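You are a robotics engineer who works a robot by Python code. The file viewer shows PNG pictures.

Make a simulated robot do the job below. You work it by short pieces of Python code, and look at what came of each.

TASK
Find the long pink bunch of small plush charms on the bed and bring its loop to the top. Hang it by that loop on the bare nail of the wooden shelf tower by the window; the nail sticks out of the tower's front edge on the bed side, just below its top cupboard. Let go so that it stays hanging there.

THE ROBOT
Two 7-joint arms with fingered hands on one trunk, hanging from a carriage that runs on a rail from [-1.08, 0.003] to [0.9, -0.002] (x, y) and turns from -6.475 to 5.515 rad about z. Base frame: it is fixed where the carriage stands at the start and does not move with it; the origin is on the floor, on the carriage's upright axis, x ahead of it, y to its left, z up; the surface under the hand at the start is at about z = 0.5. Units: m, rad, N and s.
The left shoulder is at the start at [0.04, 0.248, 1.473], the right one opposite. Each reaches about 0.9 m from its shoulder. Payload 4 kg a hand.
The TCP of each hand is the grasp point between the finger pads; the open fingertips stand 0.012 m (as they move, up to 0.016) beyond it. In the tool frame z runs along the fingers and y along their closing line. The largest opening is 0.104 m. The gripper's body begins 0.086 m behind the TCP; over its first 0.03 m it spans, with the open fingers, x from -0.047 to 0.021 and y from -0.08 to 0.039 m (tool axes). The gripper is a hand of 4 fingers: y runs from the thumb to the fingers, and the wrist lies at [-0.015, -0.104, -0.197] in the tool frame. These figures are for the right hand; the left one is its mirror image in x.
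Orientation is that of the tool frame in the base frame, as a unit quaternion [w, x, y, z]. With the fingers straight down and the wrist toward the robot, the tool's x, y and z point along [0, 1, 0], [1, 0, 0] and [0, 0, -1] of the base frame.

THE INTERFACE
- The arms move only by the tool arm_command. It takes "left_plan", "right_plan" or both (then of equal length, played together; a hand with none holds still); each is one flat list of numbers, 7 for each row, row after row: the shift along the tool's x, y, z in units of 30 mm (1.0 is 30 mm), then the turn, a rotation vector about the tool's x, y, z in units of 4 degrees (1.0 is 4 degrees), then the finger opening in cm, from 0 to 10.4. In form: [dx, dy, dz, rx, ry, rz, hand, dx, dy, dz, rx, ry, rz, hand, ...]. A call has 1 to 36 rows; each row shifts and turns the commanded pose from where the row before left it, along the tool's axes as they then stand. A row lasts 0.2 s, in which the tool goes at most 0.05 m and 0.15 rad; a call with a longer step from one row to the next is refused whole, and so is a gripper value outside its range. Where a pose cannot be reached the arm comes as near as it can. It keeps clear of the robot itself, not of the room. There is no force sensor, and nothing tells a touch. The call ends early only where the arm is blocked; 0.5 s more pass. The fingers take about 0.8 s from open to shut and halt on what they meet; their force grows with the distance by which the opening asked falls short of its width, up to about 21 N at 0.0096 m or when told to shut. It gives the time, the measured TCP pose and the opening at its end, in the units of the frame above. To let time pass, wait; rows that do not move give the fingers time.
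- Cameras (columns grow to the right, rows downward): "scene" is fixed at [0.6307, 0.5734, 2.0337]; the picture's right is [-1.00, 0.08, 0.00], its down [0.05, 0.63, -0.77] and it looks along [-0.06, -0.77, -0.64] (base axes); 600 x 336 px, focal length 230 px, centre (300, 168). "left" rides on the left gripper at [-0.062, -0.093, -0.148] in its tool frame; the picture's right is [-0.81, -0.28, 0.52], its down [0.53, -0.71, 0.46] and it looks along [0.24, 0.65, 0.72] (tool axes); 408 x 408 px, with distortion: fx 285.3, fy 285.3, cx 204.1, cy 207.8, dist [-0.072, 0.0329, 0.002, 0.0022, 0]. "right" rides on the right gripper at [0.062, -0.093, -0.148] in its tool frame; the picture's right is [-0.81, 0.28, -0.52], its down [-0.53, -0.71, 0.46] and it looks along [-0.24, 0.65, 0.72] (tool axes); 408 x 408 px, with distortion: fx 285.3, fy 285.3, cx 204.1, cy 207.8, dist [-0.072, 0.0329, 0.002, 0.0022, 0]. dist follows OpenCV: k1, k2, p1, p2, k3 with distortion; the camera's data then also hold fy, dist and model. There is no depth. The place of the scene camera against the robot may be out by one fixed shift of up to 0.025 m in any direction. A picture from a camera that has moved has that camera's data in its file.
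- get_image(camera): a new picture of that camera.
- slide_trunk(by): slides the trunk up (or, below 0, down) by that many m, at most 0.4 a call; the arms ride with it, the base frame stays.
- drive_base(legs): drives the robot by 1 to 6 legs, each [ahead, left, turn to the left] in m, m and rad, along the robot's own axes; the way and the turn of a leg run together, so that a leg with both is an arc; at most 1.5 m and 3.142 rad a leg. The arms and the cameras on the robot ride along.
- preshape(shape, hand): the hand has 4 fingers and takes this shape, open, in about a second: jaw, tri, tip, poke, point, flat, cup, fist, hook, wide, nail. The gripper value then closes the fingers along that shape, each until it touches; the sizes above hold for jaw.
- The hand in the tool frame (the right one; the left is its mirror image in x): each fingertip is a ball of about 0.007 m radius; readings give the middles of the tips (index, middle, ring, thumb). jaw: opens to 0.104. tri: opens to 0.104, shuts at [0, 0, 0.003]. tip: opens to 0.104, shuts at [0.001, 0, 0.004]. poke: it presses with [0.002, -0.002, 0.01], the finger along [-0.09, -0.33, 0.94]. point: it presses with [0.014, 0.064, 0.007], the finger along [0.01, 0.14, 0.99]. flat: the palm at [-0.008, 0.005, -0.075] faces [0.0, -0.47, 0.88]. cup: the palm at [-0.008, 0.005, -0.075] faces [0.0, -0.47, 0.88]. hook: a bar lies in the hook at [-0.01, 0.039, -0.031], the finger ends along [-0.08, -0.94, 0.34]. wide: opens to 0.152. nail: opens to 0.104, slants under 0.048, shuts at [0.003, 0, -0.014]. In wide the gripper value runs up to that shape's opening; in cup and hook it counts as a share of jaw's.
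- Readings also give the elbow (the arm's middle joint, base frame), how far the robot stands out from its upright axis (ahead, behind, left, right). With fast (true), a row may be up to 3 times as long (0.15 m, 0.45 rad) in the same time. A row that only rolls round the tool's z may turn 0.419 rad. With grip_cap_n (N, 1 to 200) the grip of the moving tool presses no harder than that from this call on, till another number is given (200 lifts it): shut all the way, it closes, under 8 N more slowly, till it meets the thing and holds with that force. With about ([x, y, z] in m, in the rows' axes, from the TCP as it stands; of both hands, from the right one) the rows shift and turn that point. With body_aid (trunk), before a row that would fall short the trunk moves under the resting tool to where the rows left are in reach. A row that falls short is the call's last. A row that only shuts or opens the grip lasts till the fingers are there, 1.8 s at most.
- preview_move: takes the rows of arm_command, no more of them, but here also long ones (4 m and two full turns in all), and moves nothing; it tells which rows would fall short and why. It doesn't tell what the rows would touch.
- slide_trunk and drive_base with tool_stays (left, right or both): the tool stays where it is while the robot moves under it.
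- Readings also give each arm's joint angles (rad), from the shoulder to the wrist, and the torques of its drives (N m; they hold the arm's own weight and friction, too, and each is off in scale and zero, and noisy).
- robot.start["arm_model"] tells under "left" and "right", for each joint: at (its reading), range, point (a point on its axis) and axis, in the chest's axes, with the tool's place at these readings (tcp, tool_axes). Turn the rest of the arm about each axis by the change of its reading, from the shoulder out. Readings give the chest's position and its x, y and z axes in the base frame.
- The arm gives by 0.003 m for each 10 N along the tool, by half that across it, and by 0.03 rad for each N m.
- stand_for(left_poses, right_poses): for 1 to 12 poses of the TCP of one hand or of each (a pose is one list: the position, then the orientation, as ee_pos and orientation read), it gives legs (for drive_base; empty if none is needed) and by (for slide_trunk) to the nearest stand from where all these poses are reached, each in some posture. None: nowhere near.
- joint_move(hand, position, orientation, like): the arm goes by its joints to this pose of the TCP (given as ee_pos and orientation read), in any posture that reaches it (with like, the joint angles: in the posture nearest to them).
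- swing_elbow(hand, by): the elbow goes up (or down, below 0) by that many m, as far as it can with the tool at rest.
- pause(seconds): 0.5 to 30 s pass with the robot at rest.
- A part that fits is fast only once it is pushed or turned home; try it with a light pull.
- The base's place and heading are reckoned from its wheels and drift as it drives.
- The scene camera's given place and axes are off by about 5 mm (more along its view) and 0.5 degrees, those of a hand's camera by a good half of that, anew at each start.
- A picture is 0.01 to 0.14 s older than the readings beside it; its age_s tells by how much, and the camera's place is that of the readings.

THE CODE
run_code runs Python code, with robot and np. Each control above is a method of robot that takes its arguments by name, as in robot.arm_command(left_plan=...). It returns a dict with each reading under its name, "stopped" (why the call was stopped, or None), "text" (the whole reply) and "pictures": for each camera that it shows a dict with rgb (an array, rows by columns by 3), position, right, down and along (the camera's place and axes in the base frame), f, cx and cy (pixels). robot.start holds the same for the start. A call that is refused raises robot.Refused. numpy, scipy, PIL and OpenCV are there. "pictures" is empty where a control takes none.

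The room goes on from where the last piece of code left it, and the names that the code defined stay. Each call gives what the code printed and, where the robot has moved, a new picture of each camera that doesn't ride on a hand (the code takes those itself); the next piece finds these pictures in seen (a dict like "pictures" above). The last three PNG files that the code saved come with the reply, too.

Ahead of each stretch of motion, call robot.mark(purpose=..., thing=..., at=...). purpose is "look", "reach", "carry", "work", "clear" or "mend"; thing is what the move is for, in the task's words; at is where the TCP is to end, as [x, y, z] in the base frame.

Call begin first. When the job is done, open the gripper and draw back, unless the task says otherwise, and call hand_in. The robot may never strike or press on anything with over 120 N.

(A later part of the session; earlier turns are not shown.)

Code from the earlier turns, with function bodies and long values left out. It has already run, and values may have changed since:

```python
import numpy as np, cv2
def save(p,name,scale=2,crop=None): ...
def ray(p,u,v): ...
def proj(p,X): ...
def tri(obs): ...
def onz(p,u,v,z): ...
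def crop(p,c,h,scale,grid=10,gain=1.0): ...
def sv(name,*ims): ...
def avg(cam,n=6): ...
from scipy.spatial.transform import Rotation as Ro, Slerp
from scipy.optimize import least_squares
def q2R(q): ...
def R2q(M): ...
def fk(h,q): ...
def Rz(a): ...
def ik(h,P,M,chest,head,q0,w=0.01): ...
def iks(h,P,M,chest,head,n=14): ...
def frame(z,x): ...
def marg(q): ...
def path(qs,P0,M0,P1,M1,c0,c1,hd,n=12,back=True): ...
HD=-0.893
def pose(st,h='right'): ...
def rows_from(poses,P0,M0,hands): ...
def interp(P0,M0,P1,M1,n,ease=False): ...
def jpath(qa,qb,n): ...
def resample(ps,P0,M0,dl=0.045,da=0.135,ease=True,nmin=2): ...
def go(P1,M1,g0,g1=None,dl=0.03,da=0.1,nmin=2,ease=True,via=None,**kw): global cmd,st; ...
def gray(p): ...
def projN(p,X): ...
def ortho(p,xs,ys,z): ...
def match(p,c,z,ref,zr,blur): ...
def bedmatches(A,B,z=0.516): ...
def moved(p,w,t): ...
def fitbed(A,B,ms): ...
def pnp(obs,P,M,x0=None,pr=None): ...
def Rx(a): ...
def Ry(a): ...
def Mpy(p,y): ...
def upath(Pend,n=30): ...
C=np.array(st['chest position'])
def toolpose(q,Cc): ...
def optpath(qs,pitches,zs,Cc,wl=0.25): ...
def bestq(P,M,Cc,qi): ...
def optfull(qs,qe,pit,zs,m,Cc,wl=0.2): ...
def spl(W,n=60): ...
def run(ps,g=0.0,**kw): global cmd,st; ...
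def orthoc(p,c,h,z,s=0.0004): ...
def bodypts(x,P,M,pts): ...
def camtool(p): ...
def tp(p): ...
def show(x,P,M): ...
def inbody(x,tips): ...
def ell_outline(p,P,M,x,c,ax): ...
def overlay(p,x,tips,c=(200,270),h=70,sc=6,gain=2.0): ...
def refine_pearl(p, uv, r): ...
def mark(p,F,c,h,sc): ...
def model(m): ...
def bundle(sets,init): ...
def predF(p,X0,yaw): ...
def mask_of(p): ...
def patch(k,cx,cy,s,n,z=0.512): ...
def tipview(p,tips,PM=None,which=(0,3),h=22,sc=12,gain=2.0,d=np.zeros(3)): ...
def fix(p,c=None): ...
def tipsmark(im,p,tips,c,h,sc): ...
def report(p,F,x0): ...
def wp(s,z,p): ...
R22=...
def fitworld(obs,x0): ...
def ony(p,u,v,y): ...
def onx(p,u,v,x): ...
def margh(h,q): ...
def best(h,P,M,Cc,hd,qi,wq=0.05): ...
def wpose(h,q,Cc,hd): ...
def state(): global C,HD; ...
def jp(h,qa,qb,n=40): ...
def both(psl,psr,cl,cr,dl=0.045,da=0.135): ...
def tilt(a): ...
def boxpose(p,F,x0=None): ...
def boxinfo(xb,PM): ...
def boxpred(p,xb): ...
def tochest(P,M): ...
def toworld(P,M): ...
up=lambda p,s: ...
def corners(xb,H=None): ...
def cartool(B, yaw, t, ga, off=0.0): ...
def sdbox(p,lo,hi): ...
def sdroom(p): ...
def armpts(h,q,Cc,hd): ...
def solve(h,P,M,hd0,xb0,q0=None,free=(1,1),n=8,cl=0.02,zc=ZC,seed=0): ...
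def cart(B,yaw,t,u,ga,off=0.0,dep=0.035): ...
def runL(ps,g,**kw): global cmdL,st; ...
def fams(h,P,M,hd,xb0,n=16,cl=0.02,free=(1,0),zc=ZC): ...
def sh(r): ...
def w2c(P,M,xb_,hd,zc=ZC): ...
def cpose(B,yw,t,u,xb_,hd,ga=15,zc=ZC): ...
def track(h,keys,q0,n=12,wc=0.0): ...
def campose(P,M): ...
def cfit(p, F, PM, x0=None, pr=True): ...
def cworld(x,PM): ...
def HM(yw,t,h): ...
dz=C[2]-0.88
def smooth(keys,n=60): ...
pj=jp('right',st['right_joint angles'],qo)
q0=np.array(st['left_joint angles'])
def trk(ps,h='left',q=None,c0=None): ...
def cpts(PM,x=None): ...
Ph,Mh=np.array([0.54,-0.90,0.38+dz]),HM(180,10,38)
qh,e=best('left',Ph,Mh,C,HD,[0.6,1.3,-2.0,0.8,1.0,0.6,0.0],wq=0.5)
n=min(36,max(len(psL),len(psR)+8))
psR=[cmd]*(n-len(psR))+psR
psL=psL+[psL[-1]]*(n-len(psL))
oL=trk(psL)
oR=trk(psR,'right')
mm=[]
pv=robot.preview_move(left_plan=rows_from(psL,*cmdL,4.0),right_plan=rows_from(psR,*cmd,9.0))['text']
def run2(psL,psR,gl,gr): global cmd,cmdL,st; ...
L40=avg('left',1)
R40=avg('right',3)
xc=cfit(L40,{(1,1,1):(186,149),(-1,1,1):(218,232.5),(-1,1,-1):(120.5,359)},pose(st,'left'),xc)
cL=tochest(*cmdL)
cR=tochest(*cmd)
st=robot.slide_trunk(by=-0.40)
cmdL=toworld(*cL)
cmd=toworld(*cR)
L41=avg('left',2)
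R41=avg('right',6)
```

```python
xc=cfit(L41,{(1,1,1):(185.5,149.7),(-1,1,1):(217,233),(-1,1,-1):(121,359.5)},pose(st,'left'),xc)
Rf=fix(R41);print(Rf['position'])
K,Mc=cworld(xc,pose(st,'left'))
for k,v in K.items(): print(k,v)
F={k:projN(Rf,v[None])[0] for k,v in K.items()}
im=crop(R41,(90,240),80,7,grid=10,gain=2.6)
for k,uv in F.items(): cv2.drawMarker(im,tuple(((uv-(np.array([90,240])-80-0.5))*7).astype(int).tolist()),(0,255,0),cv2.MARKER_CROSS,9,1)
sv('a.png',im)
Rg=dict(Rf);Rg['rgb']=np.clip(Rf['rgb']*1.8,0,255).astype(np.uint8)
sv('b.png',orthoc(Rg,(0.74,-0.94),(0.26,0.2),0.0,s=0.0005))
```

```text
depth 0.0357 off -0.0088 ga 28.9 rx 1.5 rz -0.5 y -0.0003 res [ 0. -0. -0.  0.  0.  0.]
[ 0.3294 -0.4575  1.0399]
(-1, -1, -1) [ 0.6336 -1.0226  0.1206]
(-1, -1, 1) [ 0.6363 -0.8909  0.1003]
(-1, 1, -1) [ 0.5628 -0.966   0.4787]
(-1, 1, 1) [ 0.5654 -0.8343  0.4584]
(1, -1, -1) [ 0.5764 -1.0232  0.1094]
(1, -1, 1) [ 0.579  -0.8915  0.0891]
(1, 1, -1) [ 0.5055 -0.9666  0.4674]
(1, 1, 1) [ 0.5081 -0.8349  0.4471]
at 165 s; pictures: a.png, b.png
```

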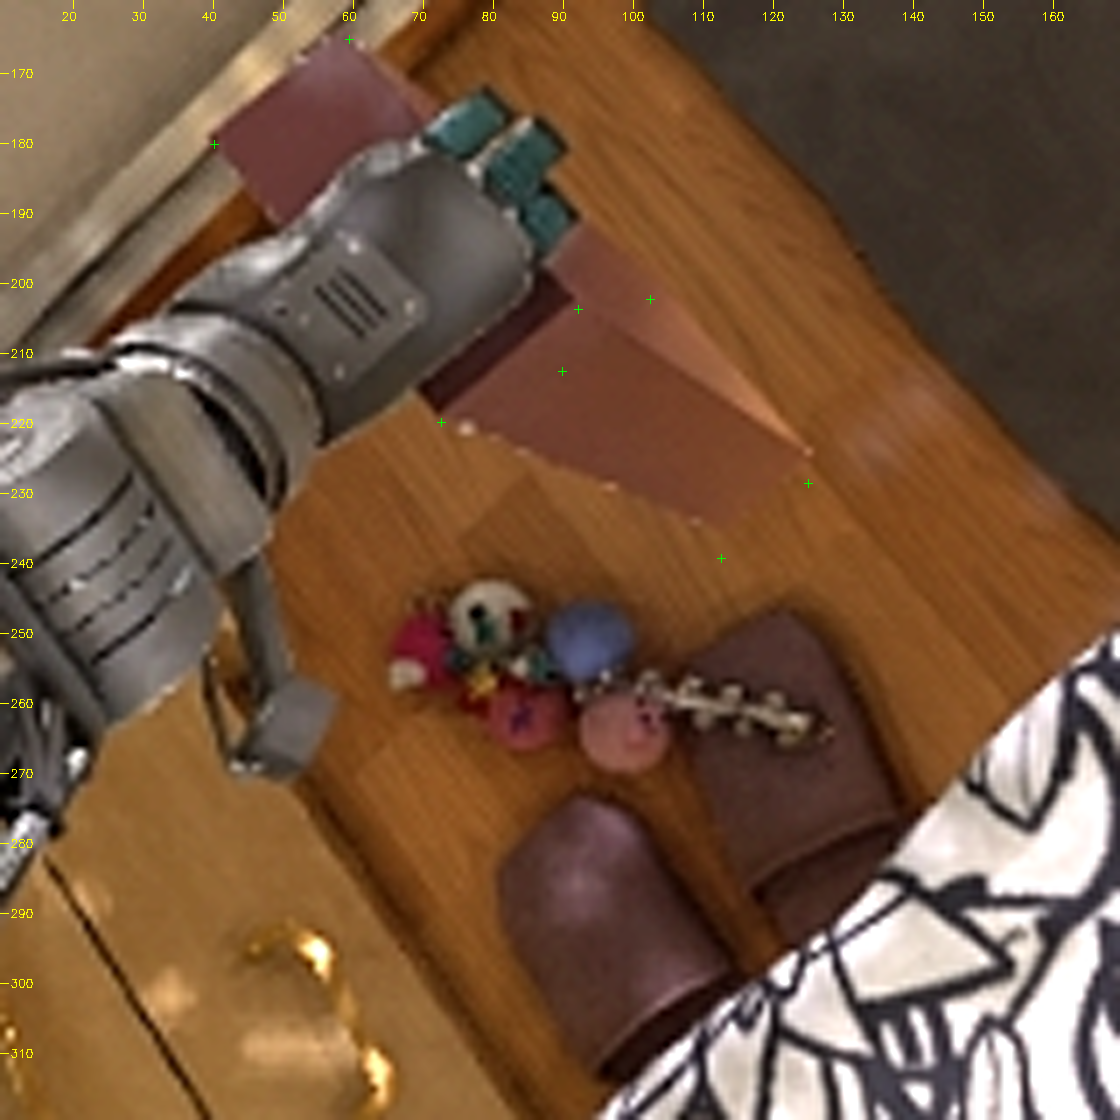

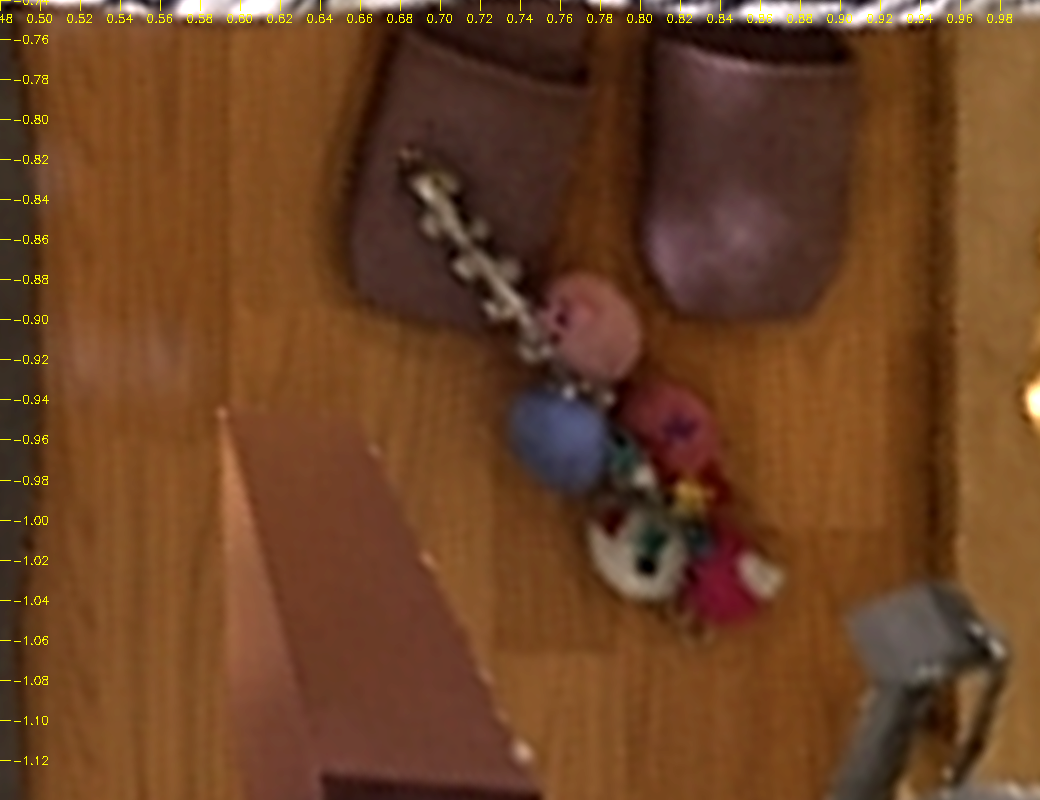

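```python
def cfit2(obs,PM,x0,pr=True):
    def f(x):
        K,_=cworld(x,PM);r=[]
        for p,F,w in obs: r.append(w*(projN(p,np.array([K[k] for k in F]))-np.array(list(F.values()))).ravel())
        return np.concatenate(r+[[x[5]*300,x[4]*10]])
    s=least_squares(f,x0)
    if pr: print('depth %.4f off %.4f ga %.1f rx %.1f rz %.1f y %.4f'%(s.x[0],s.x[1],*np.degrees(s.x[2:5]),s.x[5]),'res',s.fun[:-2].round(1))
    return s.x
FR={(1,-1,1):(125.2,224),(-1,-1,1):(113,234.8),(-1,1,-1):(39.3,179),(1,1,-1):(58,163.8),(-1,1,1):(72,218.5),(1,1,1):(91.5,202.5)}
xc=cfit2([(L41,{(1,1,1):(185.5,149.7),(-1,1,1):(217,233),(-1,1,-1):(121,359.5)},0.5),(Rf,FR,1)],pose(st,'left'),xc)
K,Mc=cworld(xc,pose(st,'left'));print({k:v for k,v in K.items() if k[1]==-1})
R22f=fix(R22)
for nm,a,b in[('pink',(32.5,253.5),(98.8,264)),('blue',(50,237),(94,250.8)),('red',(26.5,228),(84.3,262.3)),('white',(44.5,213.5),(79.7,248)),('mag',(31.5,201),(70,252.5)),('apex',(54.5,304),(128.5,264.7)),('towerfoot',(25,167),None)]:
    if b: print(nm,*tri([(R22f,*a),(Rf,*b)]))
for uv in[(45,294),(54,295),(60,307),(63,315),(62,322)]: print(uv,onx(Rf,*uv,0.905) if True else 0)
im=crop(L41,(204,204),204,3,grid=40,gain=1.5)
for a,b in[((1,1,1),(1,-1,1)),((-1,1,1),(-1,-1,1)),((-1,1,-1),(-1,-1,-1))]:
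    for t in np.linspace(0,0.9,19):
        uv=projN(L41,(K[a]*(1-t)+K[b]*t)[None])[0];cv2.circle(im,tuple(((uv+.5)*3).astype(int).tolist()),2,(0,255,0),-1)
sv('a.png',im)
```

```text
depth 0.0354 off -0.0118 ga 27.5 rx 0.1 rz -1.0 y -0.0025 res [-0.7  1.1  0.5  0.2 -1.1  0.2  0.2  0.3  0.2  0.3  0.4  0.4  0.7  0.1
  1.   0.4  0.7  0.1]
{(-1, -1, -1): array([ 0.6236, -1.0332,  0.1214]), (-1, -1, 1): array([ 0.6256, -0.902 ,  0.0978]), (1, -1, -1): array([ 0.5661, -1.034 ,  0.1117]), (1, -1, 1): array([ 0.5681, -0.9029,  0.0881])}
pink [ 0.7604 -0.8842  0.0356] [0.0035, 0.0035]
blue [ 0.7492 -0.9444  0.022 ] [0.0035, 0.0035]
red [ 0.8067 -0.9375  0.0261] [0.0029, 0.0029]
white [ 0.7947 -1.003   0.0091] [0.0049, 0.0049]
mag [ 0.8403 -1.0211  0.0057] [0.0054, 0.0054]
apex [ 0.6619 -0.7914  0.0619] [0.0008, 0.0008]
(45, 294) [ 0.905  -0.8832  0.188 ]
(54, 295) [ 0.905  -0.875   0.1501]
(60, 307) [ 0.905  -0.8234  0.1593]
(63, 315) [ 0.905  -0.7912  0.1696]
(62, 322) [ 0.905  -0.7673  0.1938]
at 165 s; pictures: a.png
```

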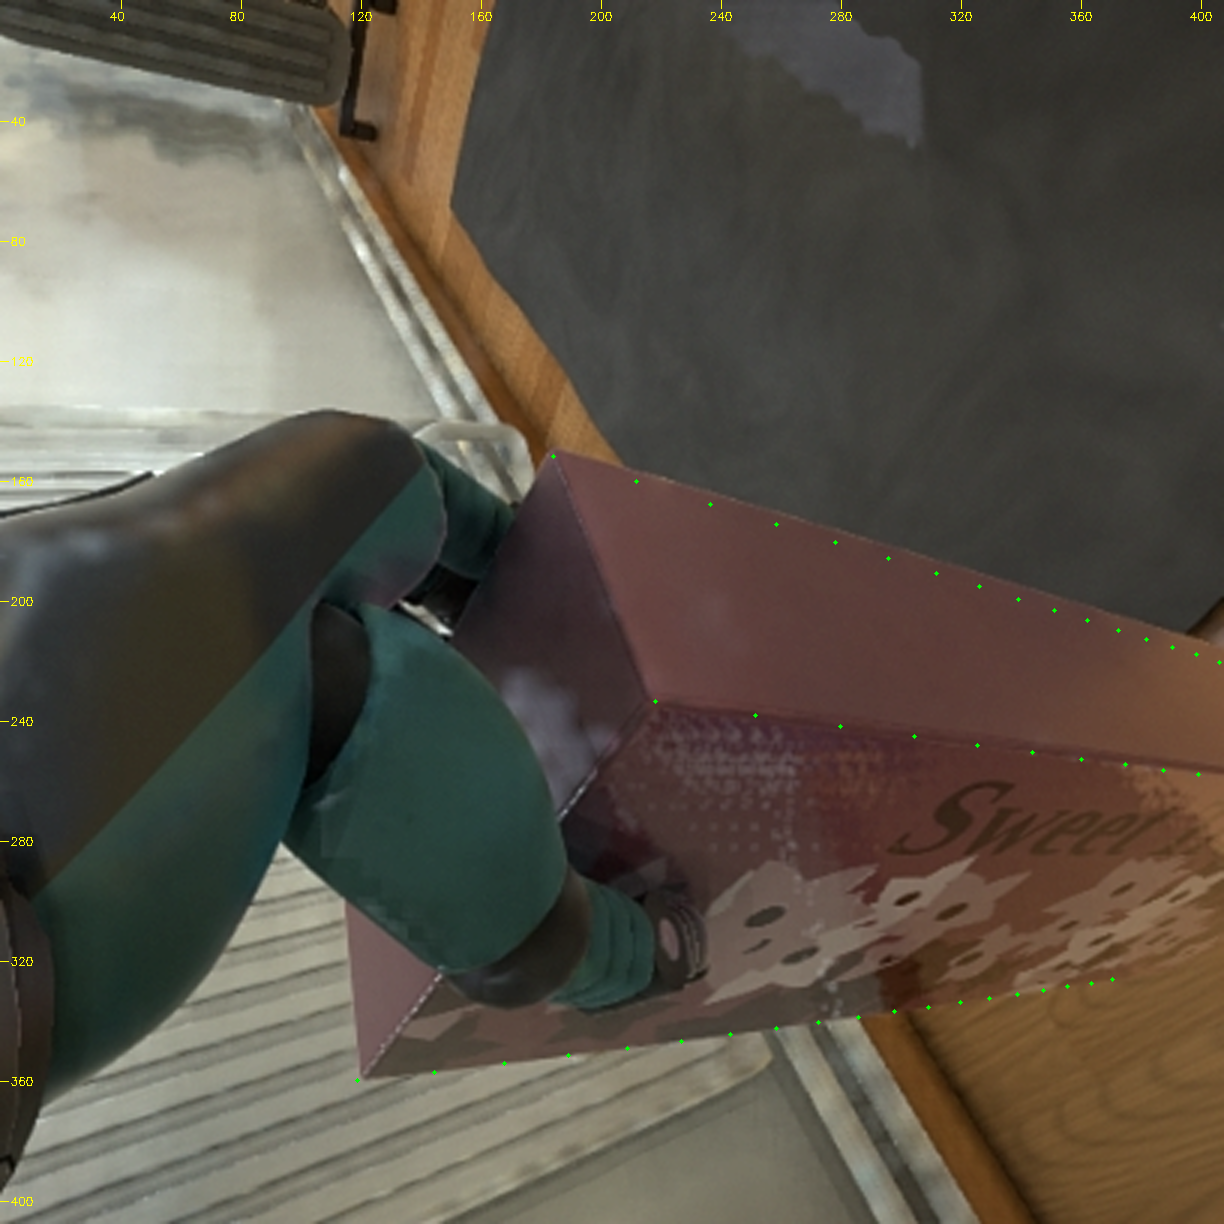

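```python
def vpose(V,yw,t,h,x=None,key=(1,-1,1)):
    M=HM(yw,t,h);K,_=cworld(xc if x is None else x,(np.zeros(3),M));return np.array(V)-K[key],M
def sdroom2(p):
    bed=sdbox(p,[-0.68+.04,-0.635+.04,-1],[1.4,0.8,0.515-.04])-0.04
    tow=sdbox(p,[0.925,-1.1,-1],[1.4,-0.6,2.4]);hnd=sdbox(p,[0.90,-0.89,0.13],[1,-0.76,0.4])
    duv=sdbox(p,[-0.55+.06,-0.65+.06,0.3],[0.02-.06,0.8,0.61-.06])-0.06
    return np.minimum(np.minimum(bed,duv),np.minimum(tow,hnd))
def evalpath(ps,Cc,hd,q=None,c0=None,step=1):
    q=st['left_joint angles'] if q is None else q
    l=lambda k:(Rz(-hd)@(k[0]-Cc),Rz(-hd)@k[1])
    o=track('left',[fk('left',q)[:2]]+[l(k) for k in ps],q,n=3)[2::3]
    for i in range(0,len(ps),step):
        qq,e=o[i];_,_,A,r=armpts('left',qq,Cc,hd);c=sdroom2(A)-r
        print(' q',qq.round(2),'e%.2f'%e,'arm cl %.3f(pt%d)'%(c.min(),c.argmin()),'carton cl %.3f'%sdroom2(cpts(ps[i])).min(),'W',A[7].round(2),'E',A[1].round(2))
    return o
for xb_ in(0.52,0.60,0.66):
  for h in(42,46):
    print(xb_,h)
    ks=[vpose((0.7,-0.92,0.03),180,14,h-2),vpose((0.855,-0.925,0.005),180,17,h),vpose((0.77,-0.94,0.005),180,14,h),vpose((0.6,-0.94,0.005),180,8,h)]
    evalpath(ks,np.array([xb_,0,0.879]),HD)
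```

```text
0.52 42
 q [ 0.77  1.31 -1.93  0.75  0.69  0.42  0.14] e0.00 arm cl 0.093(pt9) carton cl 0.162 W [ 0.71 -0.79  0.55] E [ 0.71 -0.53  0.79]
 q [ 0.28  1.09 -1.86  0.19  0.95  0.76  0.14] e0.87 arm cl 0.031(pt9) carton cl 0.014 W [ 0.84 -0.77  0.52] E [ 0.72 -0.49  0.71]
 q [ 0.43  1.06 -1.91  0.19  0.87  0.72  0.21] e0.43 arm cl 0.056(pt4) carton cl 0.098 W [ 0.78 -0.78  0.52] E [ 0.69 -0.5   0.71]
 q [ 0.71  1.14 -1.86  0.56  0.81  0.48  0.09] e0.00 arm cl 0.074(pt4) carton cl 0.211 W [ 0.67 -0.79  0.51] E [ 0.67 -0.53  0.75]
0.52 46
 q [ 0.63  1.4  -1.76  0.96  1.03  0.34 -0.32] e0.01 arm cl 0.065(pt9) carton cl 0.162 W [ 0.71 -0.75  0.54] E [ 0.74 -0.53  0.81]
 q [ 0.3   1.23 -1.84  0.52  1.19  0.7  -0.22] e0.01 arm cl 0.028(pt9) carton cl 0.014 W [ 0.84 -0.74  0.51] E [ 0.74 -0.5   0.75]
 q [ 0.45  1.25 -1.82  0.61  1.11  0.6  -0.23] e0.00 arm cl 0.052(pt5) carton cl 0.098 W [ 0.79 -0.75  0.51] E [ 0.73 -0.51  0.76]
 q [ 0.62  1.24 -1.72  0.81  1.13  0.4  -0.37] e0.00 arm cl 0.053(pt5) carton cl 0.187 W [ 0.67 -0.75  0.5 ] E [ 0.71 -0.53  0.77]
0.6 42
 q [ 0.93  1.26 -1.97  0.82  0.55  0.26  0.25] e0.00 arm cl 0.093(pt9) carton cl 0.162 W [ 0.71 -0.79  0.55] E [ 0.77 -0.54  0.79]
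 q [ 0.53  1.23 -1.84  0.57  0.84  0.52  0.02] e0.00 arm cl 0.024(pt9) carton cl 0.014 W [ 0.84 -0.77  0.52] E [ 0.79 -0.52  0.76]
 q [ 0.66  1.16 -1.88  0.53  0.75  0.48  0.12] e0.00 arm cl 0.076(pt4) carton cl 0.098 W [ 0.78 -0.79  0.52] E [ 0.77 -0.52  0.75]
 q [ 0.83  1.06 -1.88  0.58  0.71  0.34  0.16] e0.00 arm cl 0.074(pt4) carton cl 0.211 W [ 0.67 -0.79  0.51] E [ 0.72 -0.53  0.75]
0.6 46
 q [ 0.58  1.35 -1.5   1.01  0.91  0.14 -0.32] e0.02 arm cl 0.065(pt9) carton cl 0.162 W [ 0.71 -0.75  0.54] E [ 0.8  -0.53  0.79]
 q [ 0.32  1.33 -1.54  0.8   1.06  0.44 -0.38] e0.00 arm cl 0.028(pt9) carton cl 0.014 W [ 0.84 -0.74  0.51] E [ 0.82 -0.51  0.78]
 q [ 0.46  1.28 -1.55  0.79  0.96  0.36 -0.31] e0.00 arm cl 0.055(pt5) carton cl 0.098 W [ 0.79 -0.75  0.51] E [ 0.8  -0.52  0.77]
 q [ 0.59  1.16 -1.46  0.83  0.97  0.21 -0.38] e0.00 arm cl 0.051(pt5) carton cl 0.187 W [ 0.67 -0.75  0.5 ] E [ 0.77 -0.52  0.75]
0.66 42
 q [ 1.04  1.17 -2.07  0.81  0.47  0.18  0.38] e0.00 arm cl 0.085(pt1) carton cl 0.162 W [ 0.71 -0.79  0.55] E [ 0.8  -0.54  0.79]
 q [ 0.65  1.25 -1.8   0.71  0.75  0.36  0.01] e0.00 arm cl 0.024(pt9) carton cl 0.014 W [ 0.84 -0.77  0.52] E [ 0.85 -0.53  0.77]
 q [ 0.77  1.14 -1.88  0.61  0.66  0.35  0.16] e0.00 arm cl 0.077(pt2) carton cl 0.098 W [ 0.78 -0.79  0.52] E [ 0.81 -0.53  0.76]
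 q [ 0.9   0.94 -1.93  0.5   0.62  0.29  0.29] e0.00 arm cl 0.070(pt4) carton cl 0.211 W [ 0.67 -0.79  0.51] E [ 0.74 -0.53  0.74]
0.66 46
 q [ 0.64  1.27 -1.45  1.01  0.55  0.02 -0.01] e0.02 arm cl 0.052(pt1) carton cl 0.162 W [ 0.71 -0.75  0.54] E [ 0.84 -0.53  0.78]
 q [ 0.1   1.3  -1.04  0.9   0.77  0.23 -0.32] e0.00 arm cl 0.008(pt3) carton cl 0.014 W [ 0.84 -0.74  0.51] E [ 0.89 -0.51  0.77]
 q [ 0.35  1.23 -1.19  0.85  0.62  0.19 -0.16] e0.00 arm cl 0.043(pt2) carton cl 0.098 W [ 0.79 -0.75  0.51] E [ 0.86 -0.52  0.76]
 q [ 0.6   1.06 -1.3   0.78  0.57  0.09 -0.1 ] e0.00 arm cl 0.048(pt5) carton cl 0.187 W [ 0.67 -0.75  0.5 ] E [ 0.8  -0.52  0.73]
at 165 s; pictures: none, as the robot has not moved
```

```python
ks=[cmdL,vpose((0.74,-0.925,0.095),180,15,44),vpose((0.835,-0.925,0.085),180,18,46),vpose((0.853,-0.925,0.062),180,18.5,46)]
psL=resample(smooth(ks),*cmdL,0.03,0.08)
evalpath(psL,C,HD,step=2)
pv=robot.preview_move(left_plan=rows_from(psL,*cmdL,4.0))['text'];print(pv[:100])
def look(tag=None,c=(90,240),h=70,sc=7,n=4,ortho=None,gain=2.6):
    global Rl,Ll,Rf
    Ll=avg('left',1);Rl=avg('right',n);Rf=fix(Rl);K,_=cworld(xc,pose(st,'left'))
    im=crop(Rl,c,h,sc,grid=10,gain=gain)
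    for k,v in K.items():
        uv=projN(Rf,v[None])[0];cv2.drawMarker(im,tuple(((uv-(np.array(c)-h-0.5))*sc).astype(int).tolist()),(0,255,0),cv2.MARKER_CROSS,9,1)
    il=crop(Ll,(204,204),204,2,grid=40,gain=1.5)
    for a,b in[((1,1,1),(1,-1,1)),((-1,1,1),(-1,-1,1)),((-1,1,-1),(-1,-1,-1))]:
        for t in np.linspace(0,0.9,19):
            uv=projN(Ll,(K[a]*(1-t)+K[b]*t)[None])[0];cv2.circle(il,tuple(((uv+.5)*2).astype(int).tolist()),2,(0,255,0),-1)
    il=cv2.resize(il,(im.shape[0]*2//3,)*2);il=np.vstack([il,np.zeros((im.shape[0]-il.shape[0],il.shape[1],3),np.uint8)])
    sv('a.png',im,il)
    if ortho is not None:
        Rg=dict(Rf);Rg['rgb']=np.clip(Rf['rgb']*gain*0.7,0,255).astype(np.uint8);sv('b.png',orthoc(Rg,ortho,(0.26,0.2),0.018,s=0.0005))
    print({k:v.round(3).tolist() for k,v in K.items() if k[1]==-1})
if pv.startswith('every'):
    robot.mark(purpose="mend",thing="set the carton behind the fallen bunch of plush charms",at=[float(v) for v in ks[-1][0]])
    runL(psL,4.0);state();look(c=(75,255))
```

```text
q [ 0.98  1.27 -1.98  0.86  0.53  0.28  0.3 ] e0.00 arm cl 0.097(pt9) carton cl 0.201 W [ 0.62 -0.79  0.61] E [ 0.69 -0.54  0.85]
 q [ 0.85  1.35 -1.88  0.91  0.65  0.29  0.11] e0.00 arm cl 0.090(pt9) carton cl 0.195 W [ 0.67 -0.78  0.61] E [ 0.72 -0.53  0.86]
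 q [ 0.71  1.42 -1.81  0.94  0.85  0.34 -0.13] e0.00 arm cl 0.080(pt9) carton cl 0.145 W [ 0.72 -0.76  0.6 ] E [ 0.74 -0.53  0.86]
 q [ 0.59  1.45 -1.81  0.93  1.03  0.43 -0.29] e0.00 arm cl 0.070(pt9) carton cl 0.084 W [ 0.77 -0.75  0.6 ] E [ 0.75 -0.52  0.87]
 q [ 0.47  1.41 -1.85  0.83  1.17  0.55 -0.37] e0.00 arm cl 0.058(pt9) carton cl 0.034 W [ 0.82 -0.74  0.59] E [ 0.75 -0.52  0.85]
 q [ 0.39  1.29 -1.88  0.64  1.2   0.62 -0.3 ] e0.00 arm cl 0.048(pt9) carton cl 0.017 W [ 0.83 -0.74  0.56] E [ 0.74 -0.51  0.82]
every row is in reach
left fingertips at the last pose, as now bent (base frame): [[0.747, -0.869, 0
L stopped None rows 11 pos [ 0.7782 -0.8698  0.39  ] err [0.0006 0.0005 0.0011] [0.49 0.49 0.12] w 0.0503 q [0.342, 1.302, -1.805, 0.644, 1.147, 0.621, -0.272]
{(-1, -1, -1): [0.896, -1.047, 0.12], (-1, -1, 1): [0.906, -0.921, 0.08], (1, -1, -1): [0.84, -1.048, 0.102], (1, -1, 1): [0.851, -0.922, 0.062]}
at 167 s; pictures: scene, a.png
```

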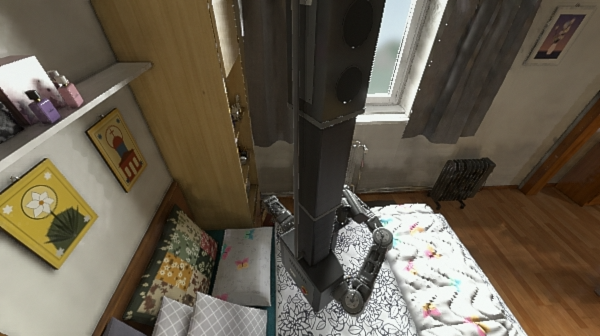

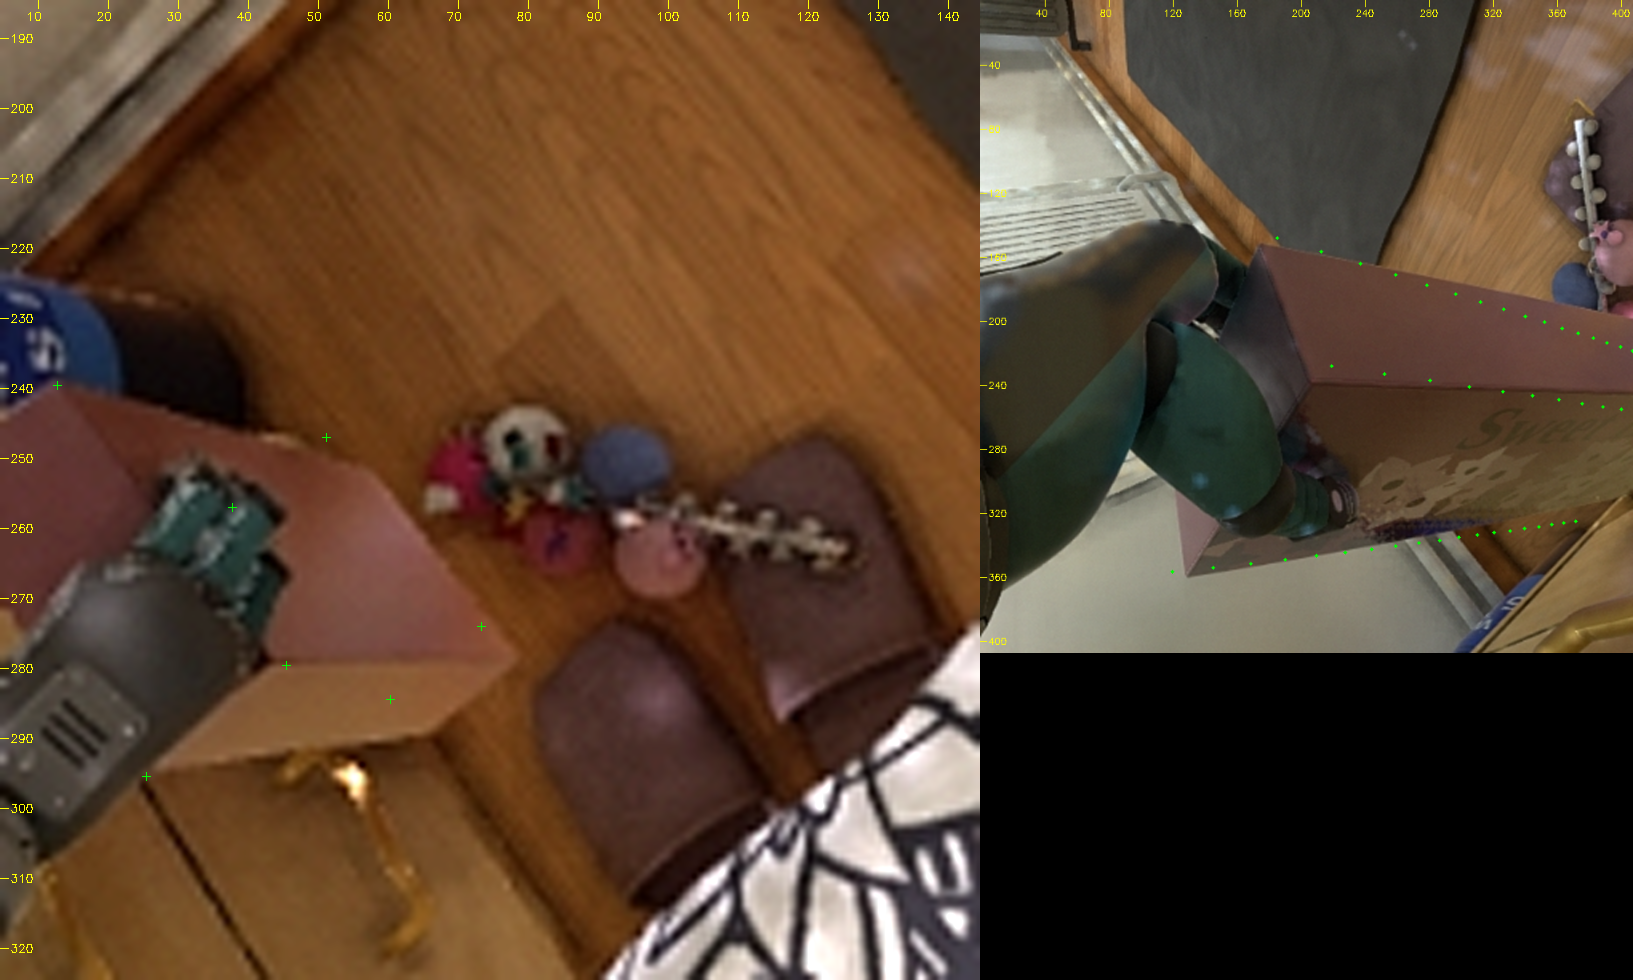

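```python
xc=cfit2([(Ll,{(1,1,1):(175.5,152),(-1,1,1):(206.5,239),(-1,1,-1):(128.5,360.5)},0.5),(Rf,{(1,-1,1):(78.5,278.5),(-1,-1,1):(66.5,289.3),(1,-1,-1):(57,251.7)},1)],pose(st,'left'),xc)
K,Mc=cworld(xc,pose(st,'left'));print({k:v.round(3).tolist() for k,v in K.items() if k[1]==-1})
for h in(46,49,52):
  for vy in(-0.915,-0.925):
    print(h,vy);evalpath([vpose((0.853,vy,0.008),180,18.5,h)],np.array([C[0],0,0.879]),HD)
print(st['left_fingertips'],st['time'])
```

```text
depth 0.0365 off -0.0118 ga 32.3 rx -1.3 rz -0.4 y -0.0006 res [-0.6  0.6  0.6 -0.4 -0.3 -0.   0.3  0.3 -0.8 -0.   0.5 -0. ]
{(-1, -1, -1): [0.893, -1.022, 0.105], (-1, -1, 1): [0.902, -0.893, 0.076], (1, -1, -1): [0.838, -1.022, 0.088], (1, -1, 1): [0.846, -0.893, 0.059]}
46 -0.915
 q [ 0.32  1.15 -1.87  0.34  1.07  0.7  -0.07] e0.02 arm cl 0.027(pt9) carton cl 0.016 W [ 0.83 -0.76  0.51] E [ 0.73 -0.5   0.73]
46 -0.925
 q [ 0.3   1.08 -1.9   0.19  1.05  0.73  0.03] e0.53 arm cl 0.028(pt9) carton cl 0.016 W [ 0.83 -0.76  0.51] E [ 0.72 -0.49  0.71]
49 -0.915
 q [ 0.29  1.27 -1.77  0.61  1.24  0.65 -0.39] e0.00 arm cl 0.032(pt9) carton cl 0.016 W [ 0.84 -0.73  0.5 ] E [ 0.75 -0.51  0.76]
49 -0.925
 q [ 0.29  1.21 -1.79  0.49  1.19  0.67 -0.29] e0.00 arm cl 0.026(pt9) carton cl 0.016 W [ 0.84 -0.74  0.5 ] E [ 0.74 -0.5   0.74]
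52 -0.915
 q [ 0.23  1.32 -1.72  0.75  1.42  0.66 -0.62] e0.00 arm cl 0.019(pt5) carton cl 0.016 W [ 0.84 -0.71  0.49] E [ 0.76 -0.51  0.77]
52 -0.925
 q [ 0.24  1.28 -1.73  0.67  1.36  0.67 -0.55] e0.00 arm cl 0.023(pt5) carton cl 0.016 W [ 0.84 -0.72  0.49] E [ 0.75 -0.5   0.76]
[[-0.0064, 0.0355, 0.0039], [0.0114, 0.0347, 0.0031], [0.0271, 0.0369, -0.0003], [0.0003, -0.0335, 0.0028]] 167.4
at 167 s; pictures: none, as the robot has not moved
```

```python
k1=vpose((0.852,-0.925,0.059),180,18.5,49.5)
psL=resample(interp(*cmdL,*k1,10),*cmdL,0.02,0.05)
runL(psL,4.0);state()
cL=tochest(*cmdL);cR=tochest(*cmd)
st=robot.slide_trunk(by=-0.05);state();cmdL=toworld(*cL);cmd=toworld(*cR);print(st['stopped'],C,st['trunk travel left (down, up)'],pose(st,'left')[0]-cmdL[0])
look(c=(75,255))
```

```text
L stopped None rows 4 pos [ 0.7818 -0.8787  0.3882] err [-0.0002  0.0001  0.0011] [ 0.6   0.33 -0.04] w 0.0503 q [0.29, 1.237, -1.785, 0.531, 1.196, 0.668, -0.307]
None [ 0.5202 -0.0018  0.8782] [-0.001, 0.762] [0.0029 0.0009 0.0034]
{(-1, -1, -1): [0.897, -1.051, 0.064], (-1, -1, 1): [0.908, -0.923, 0.027], (1, -1, -1): [0.841, -1.051, 0.047], (1, -1, 1): [0.852, -0.923, 0.011]}
at 170 s; pictures: scene, a.png
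```

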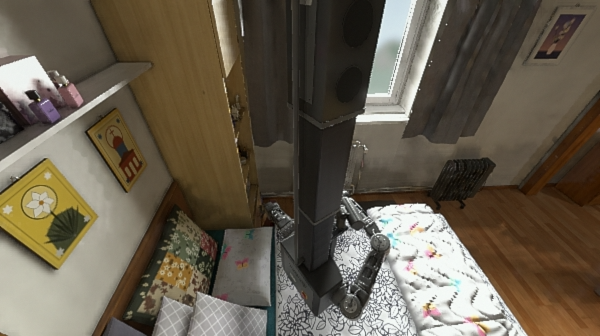

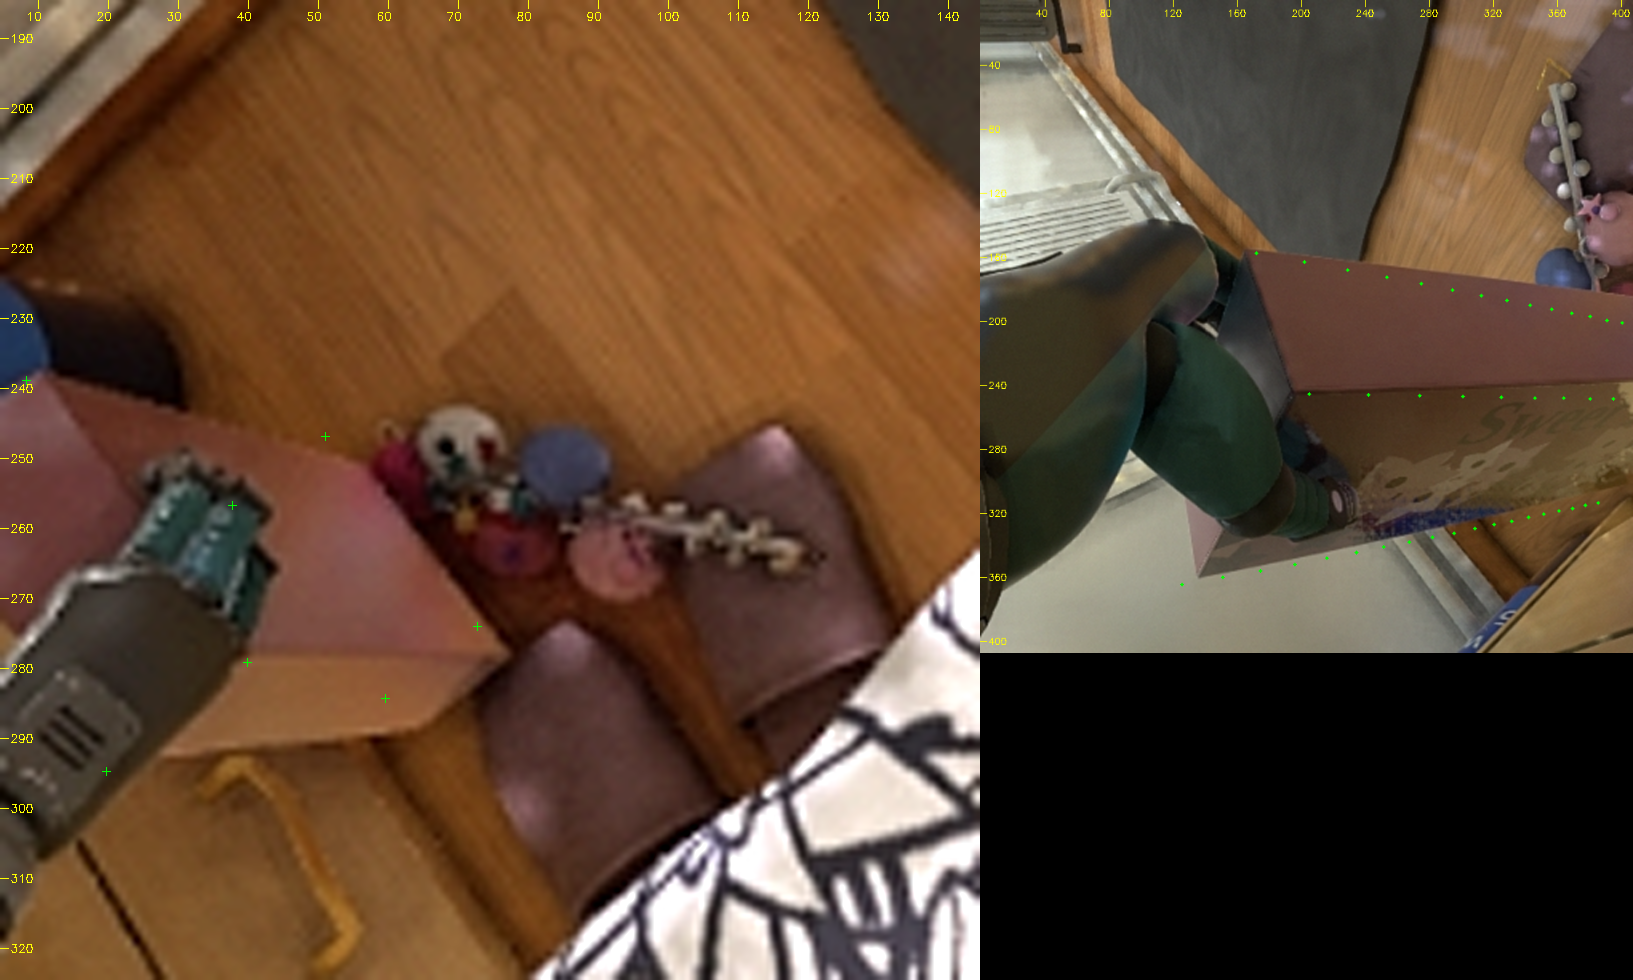

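```python
xc=cfit2([(Ll,{(1,1,1):(167,156),(-1,1,1):(196,244.5),(-1,1,-1):(136,360.5)},0.5),(Rf,{(1,-1,1):(77.3,278.3),(-1,-1,1):(65,289),(1,-1,-1):(56,251.2)},1)],pose(st,'left'),xc)
K,Mc=cworld(xc,pose(st,'left'));print({k:v.round(3).tolist() for k,v in K.items() if k[1]==-1})
bias=pose(st,'left')[0]-cmdL[0]
def vp(V,yw,t,h,**k):
    P,M=vpose(V,yw,t,h,**k);return P-bias,M
ks=[cmdL,vp((0.81,-0.912,0.008),181,17,50),vp((0.77,-0.922,0.007),183,15,50),vp((0.73,-0.927,0.007),183,14,50)]
psL=resample(smooth(ks),*cmdL,0.014,0.05)
_=evalpath(psL,C,HD,step=2)
print(robot.preview_move(left_plan=rows_from(psL,*cmdL,4.0))['text'][:100])
```

```text
depth 0.0350 off -0.0106 ga 36.4 rx -1.6 rz -0.3 y -0.0027 res [-0.6  0.4  0.6 -0.2 -0.3  0.1  0.1  0.3 -0.6 -0.1  0.5  0.2]
{(-1, -1, -1): [0.897, -1.028, 0.05], (-1, -1, 1): [0.906, -0.898, 0.023], (1, -1, -1): [0.841, -1.028, 0.033], (1, -1, 1): [0.85, -0.898, 0.006]}
 q [ 0.35  1.24 -1.87  0.55  1.27  0.66 -0.35] e0.00 arm cl 0.030(pt9) carton cl 0.026 W [ 0.83 -0.74  0.5 ] E [ 0.74 -0.51  0.75]
 q [ 0.39  1.25 -1.86  0.6   1.27  0.62 -0.38] e0.00 arm cl 0.045(pt5) carton cl 0.051 W [ 0.81 -0.75  0.5 ] E [ 0.73 -0.51  0.76]
 q [ 0.44  1.24 -1.85  0.6   1.25  0.58 -0.37] e0.00 arm cl 0.049(pt5) carton cl 0.081 W [ 0.79 -0.75  0.5 ] E [ 0.73 -0.52  0.75]
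 q [ 0.49  1.23 -1.84  0.61  1.24  0.54 -0.36] e0.00 arm cl 0.053(pt5) carton cl 0.112 W [ 0.77 -0.76  0.5 ] E [ 0.72 -0.52  0.75]
 q [ 0.53  1.23 -1.83  0.64  1.23  0.5  -0.37] e0.00 arm cl 0.055(pt5) carton cl 0.136 W [ 0.75 -0.76  0.5 ] E [ 0.71 -0.52  0.76]
every row is in reach
left fingertips at the last pose, as now bent (base frame): [[0.655, -0.905, 0
at 170 s; pictures: scene
```

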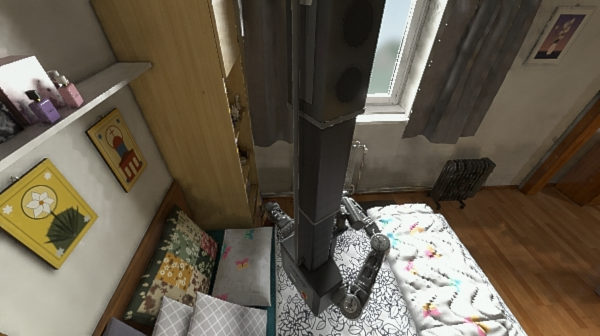

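```python
robot.mark(purpose="mend",thing="slide the fallen bunch of plush charms away from the slippers",at=[float(v) for v in ks[-1][0]])
runL(psL,4.0);state();look(c=(95,240),ortho=(0.70,-0.94))
```

```text
L stopped None rows 10 pos [ 0.6856 -0.9043  0.3432] err [0.0009 0.0017 0.0024] [ 0.41 -0.36  0.09] w 0.0506 q [0.524, 1.241, -1.787, 0.658, 1.189, 0.475, -0.367]
{(-1, -1, -1): [0.787, -1.051, 0.049], (-1, -1, 1): [0.787, -0.921, 0.019], (1, -1, -1): [0.73, -1.054, 0.036], (1, -1, 1): [0.73, -0.924, 0.006]}
at 174 s; pictures: scene, a.png, b.png
```

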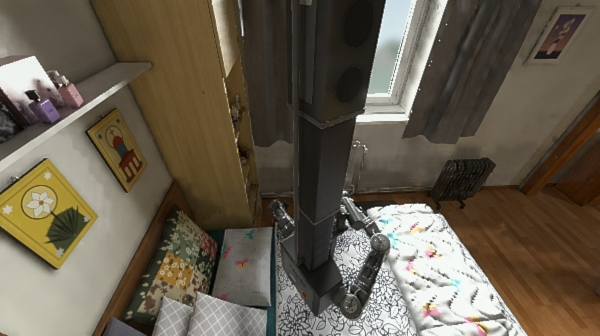

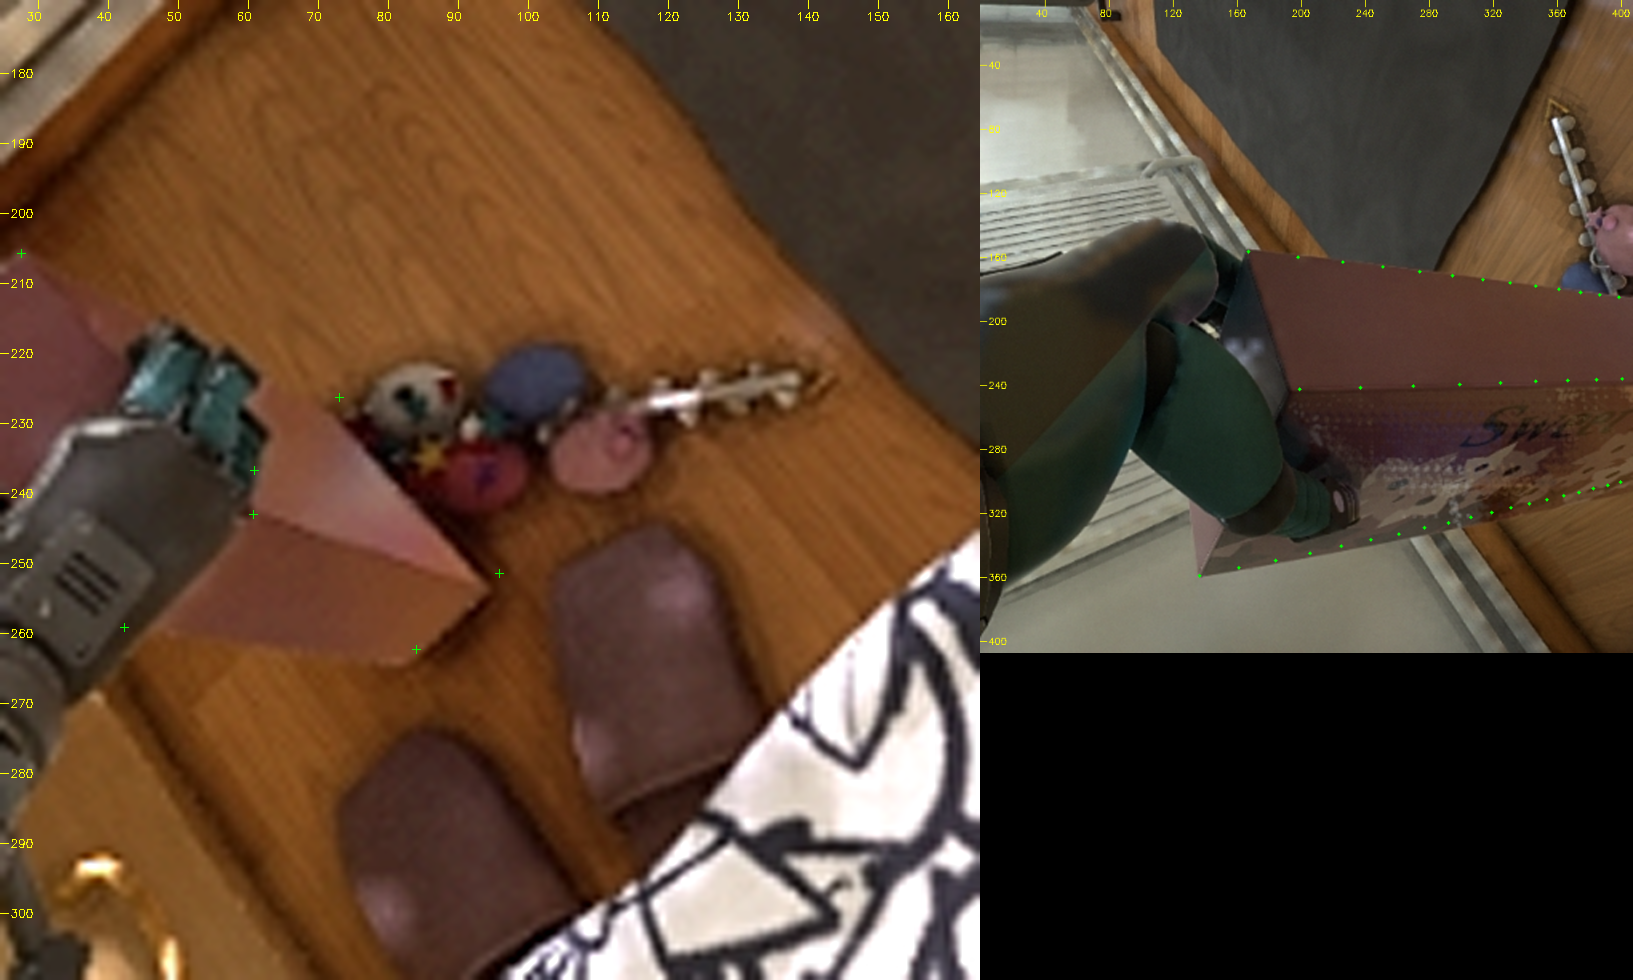

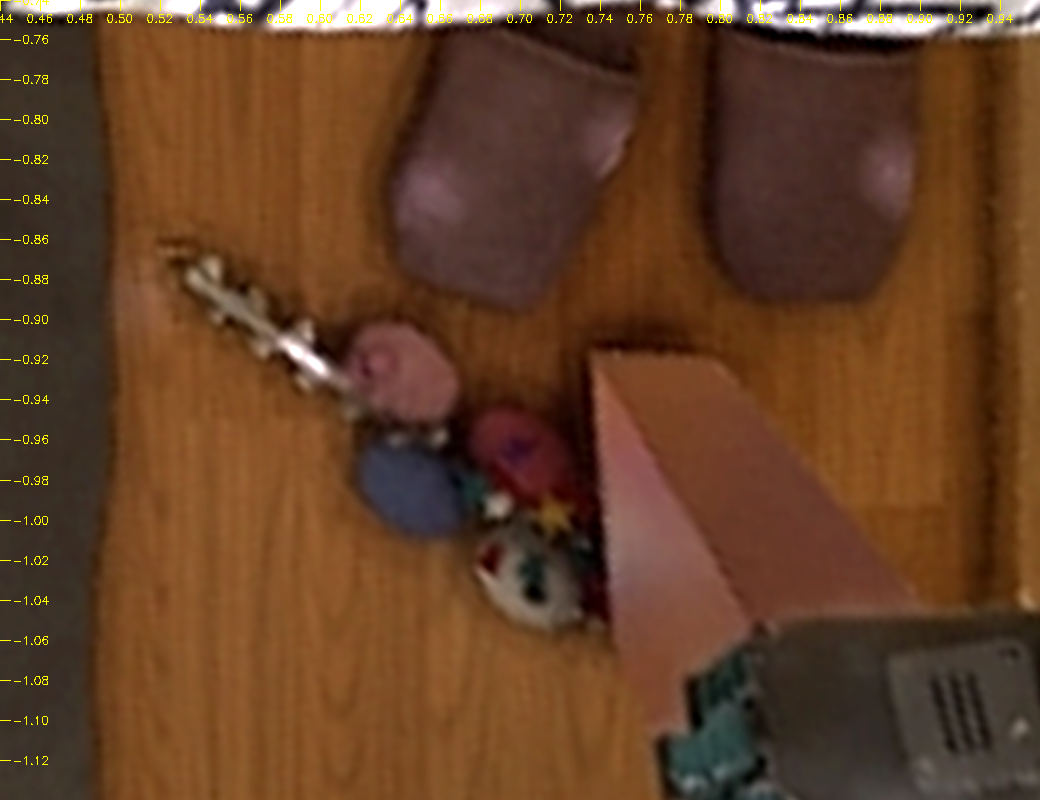

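```python
ks=[cmdL,vp((0.675,-0.938,0.007),183,13,50),vp((0.62,-0.945,0.007),183,12,50)]
psL=resample(smooth(ks),*cmdL,0.016,0.05)
_=evalpath(psL,C,HD,step=3)
pv=robot.preview_move(left_plan=rows_from(psL,*cmdL,4.0))['text'][:100];print(pv)
if pv.startswith('every'):
    robot.mark(purpose="mend",thing="slide the fallen bunch of plush charms away from the slippers",at=[float(v) for v in ks[-1][0]])
    runL(psL,4.0);state();look(c=(115,215),ortho=(0.60,-0.94))
```

```text
q [ 0.52  1.22 -1.78  0.64  1.19  0.48 -0.37] e0.00 arm cl 0.056(pt5) carton cl 0.146 W [ 0.74 -0.76  0.5 ] E [ 0.71 -0.52  0.76]
 q [ 0.59  1.19 -1.79  0.63  1.15  0.43 -0.35] e0.00 arm cl 0.062(pt5) carton cl 0.185 W [ 0.71 -0.77  0.5 ] E [ 0.7  -0.52  0.75]
 q [ 0.66  1.14 -1.79  0.61  1.12  0.37 -0.33] e0.00 arm cl 0.062(pt4) carton cl 0.223 W [ 0.67 -0.78  0.5 ] E [ 0.68 -0.53  0.75]
every row is in reach
left fingertips at the last pose, as now bent (base frame): [[0.556, -0.922, 0
L stopped None rows 9 pos [ 0.5882 -0.9204  0.3446] err [0.0017 0.003  0.0026] [ 0.39 -0.39  0.05] w 0.0506 q [0.67, 1.148, -1.752, 0.634, 1.072, 0.335, -0.321]
{(-1, -1, -1): [0.679, -1.068, 0.047], (-1, -1, 1): [0.678, -0.938, 0.017], (1, -1, -1): [0.622, -1.07, 0.036], (1, -1, 1): [0.621, -0.941, 0.006]}
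at 177 s; pictures: scene, a.png, b.png
```

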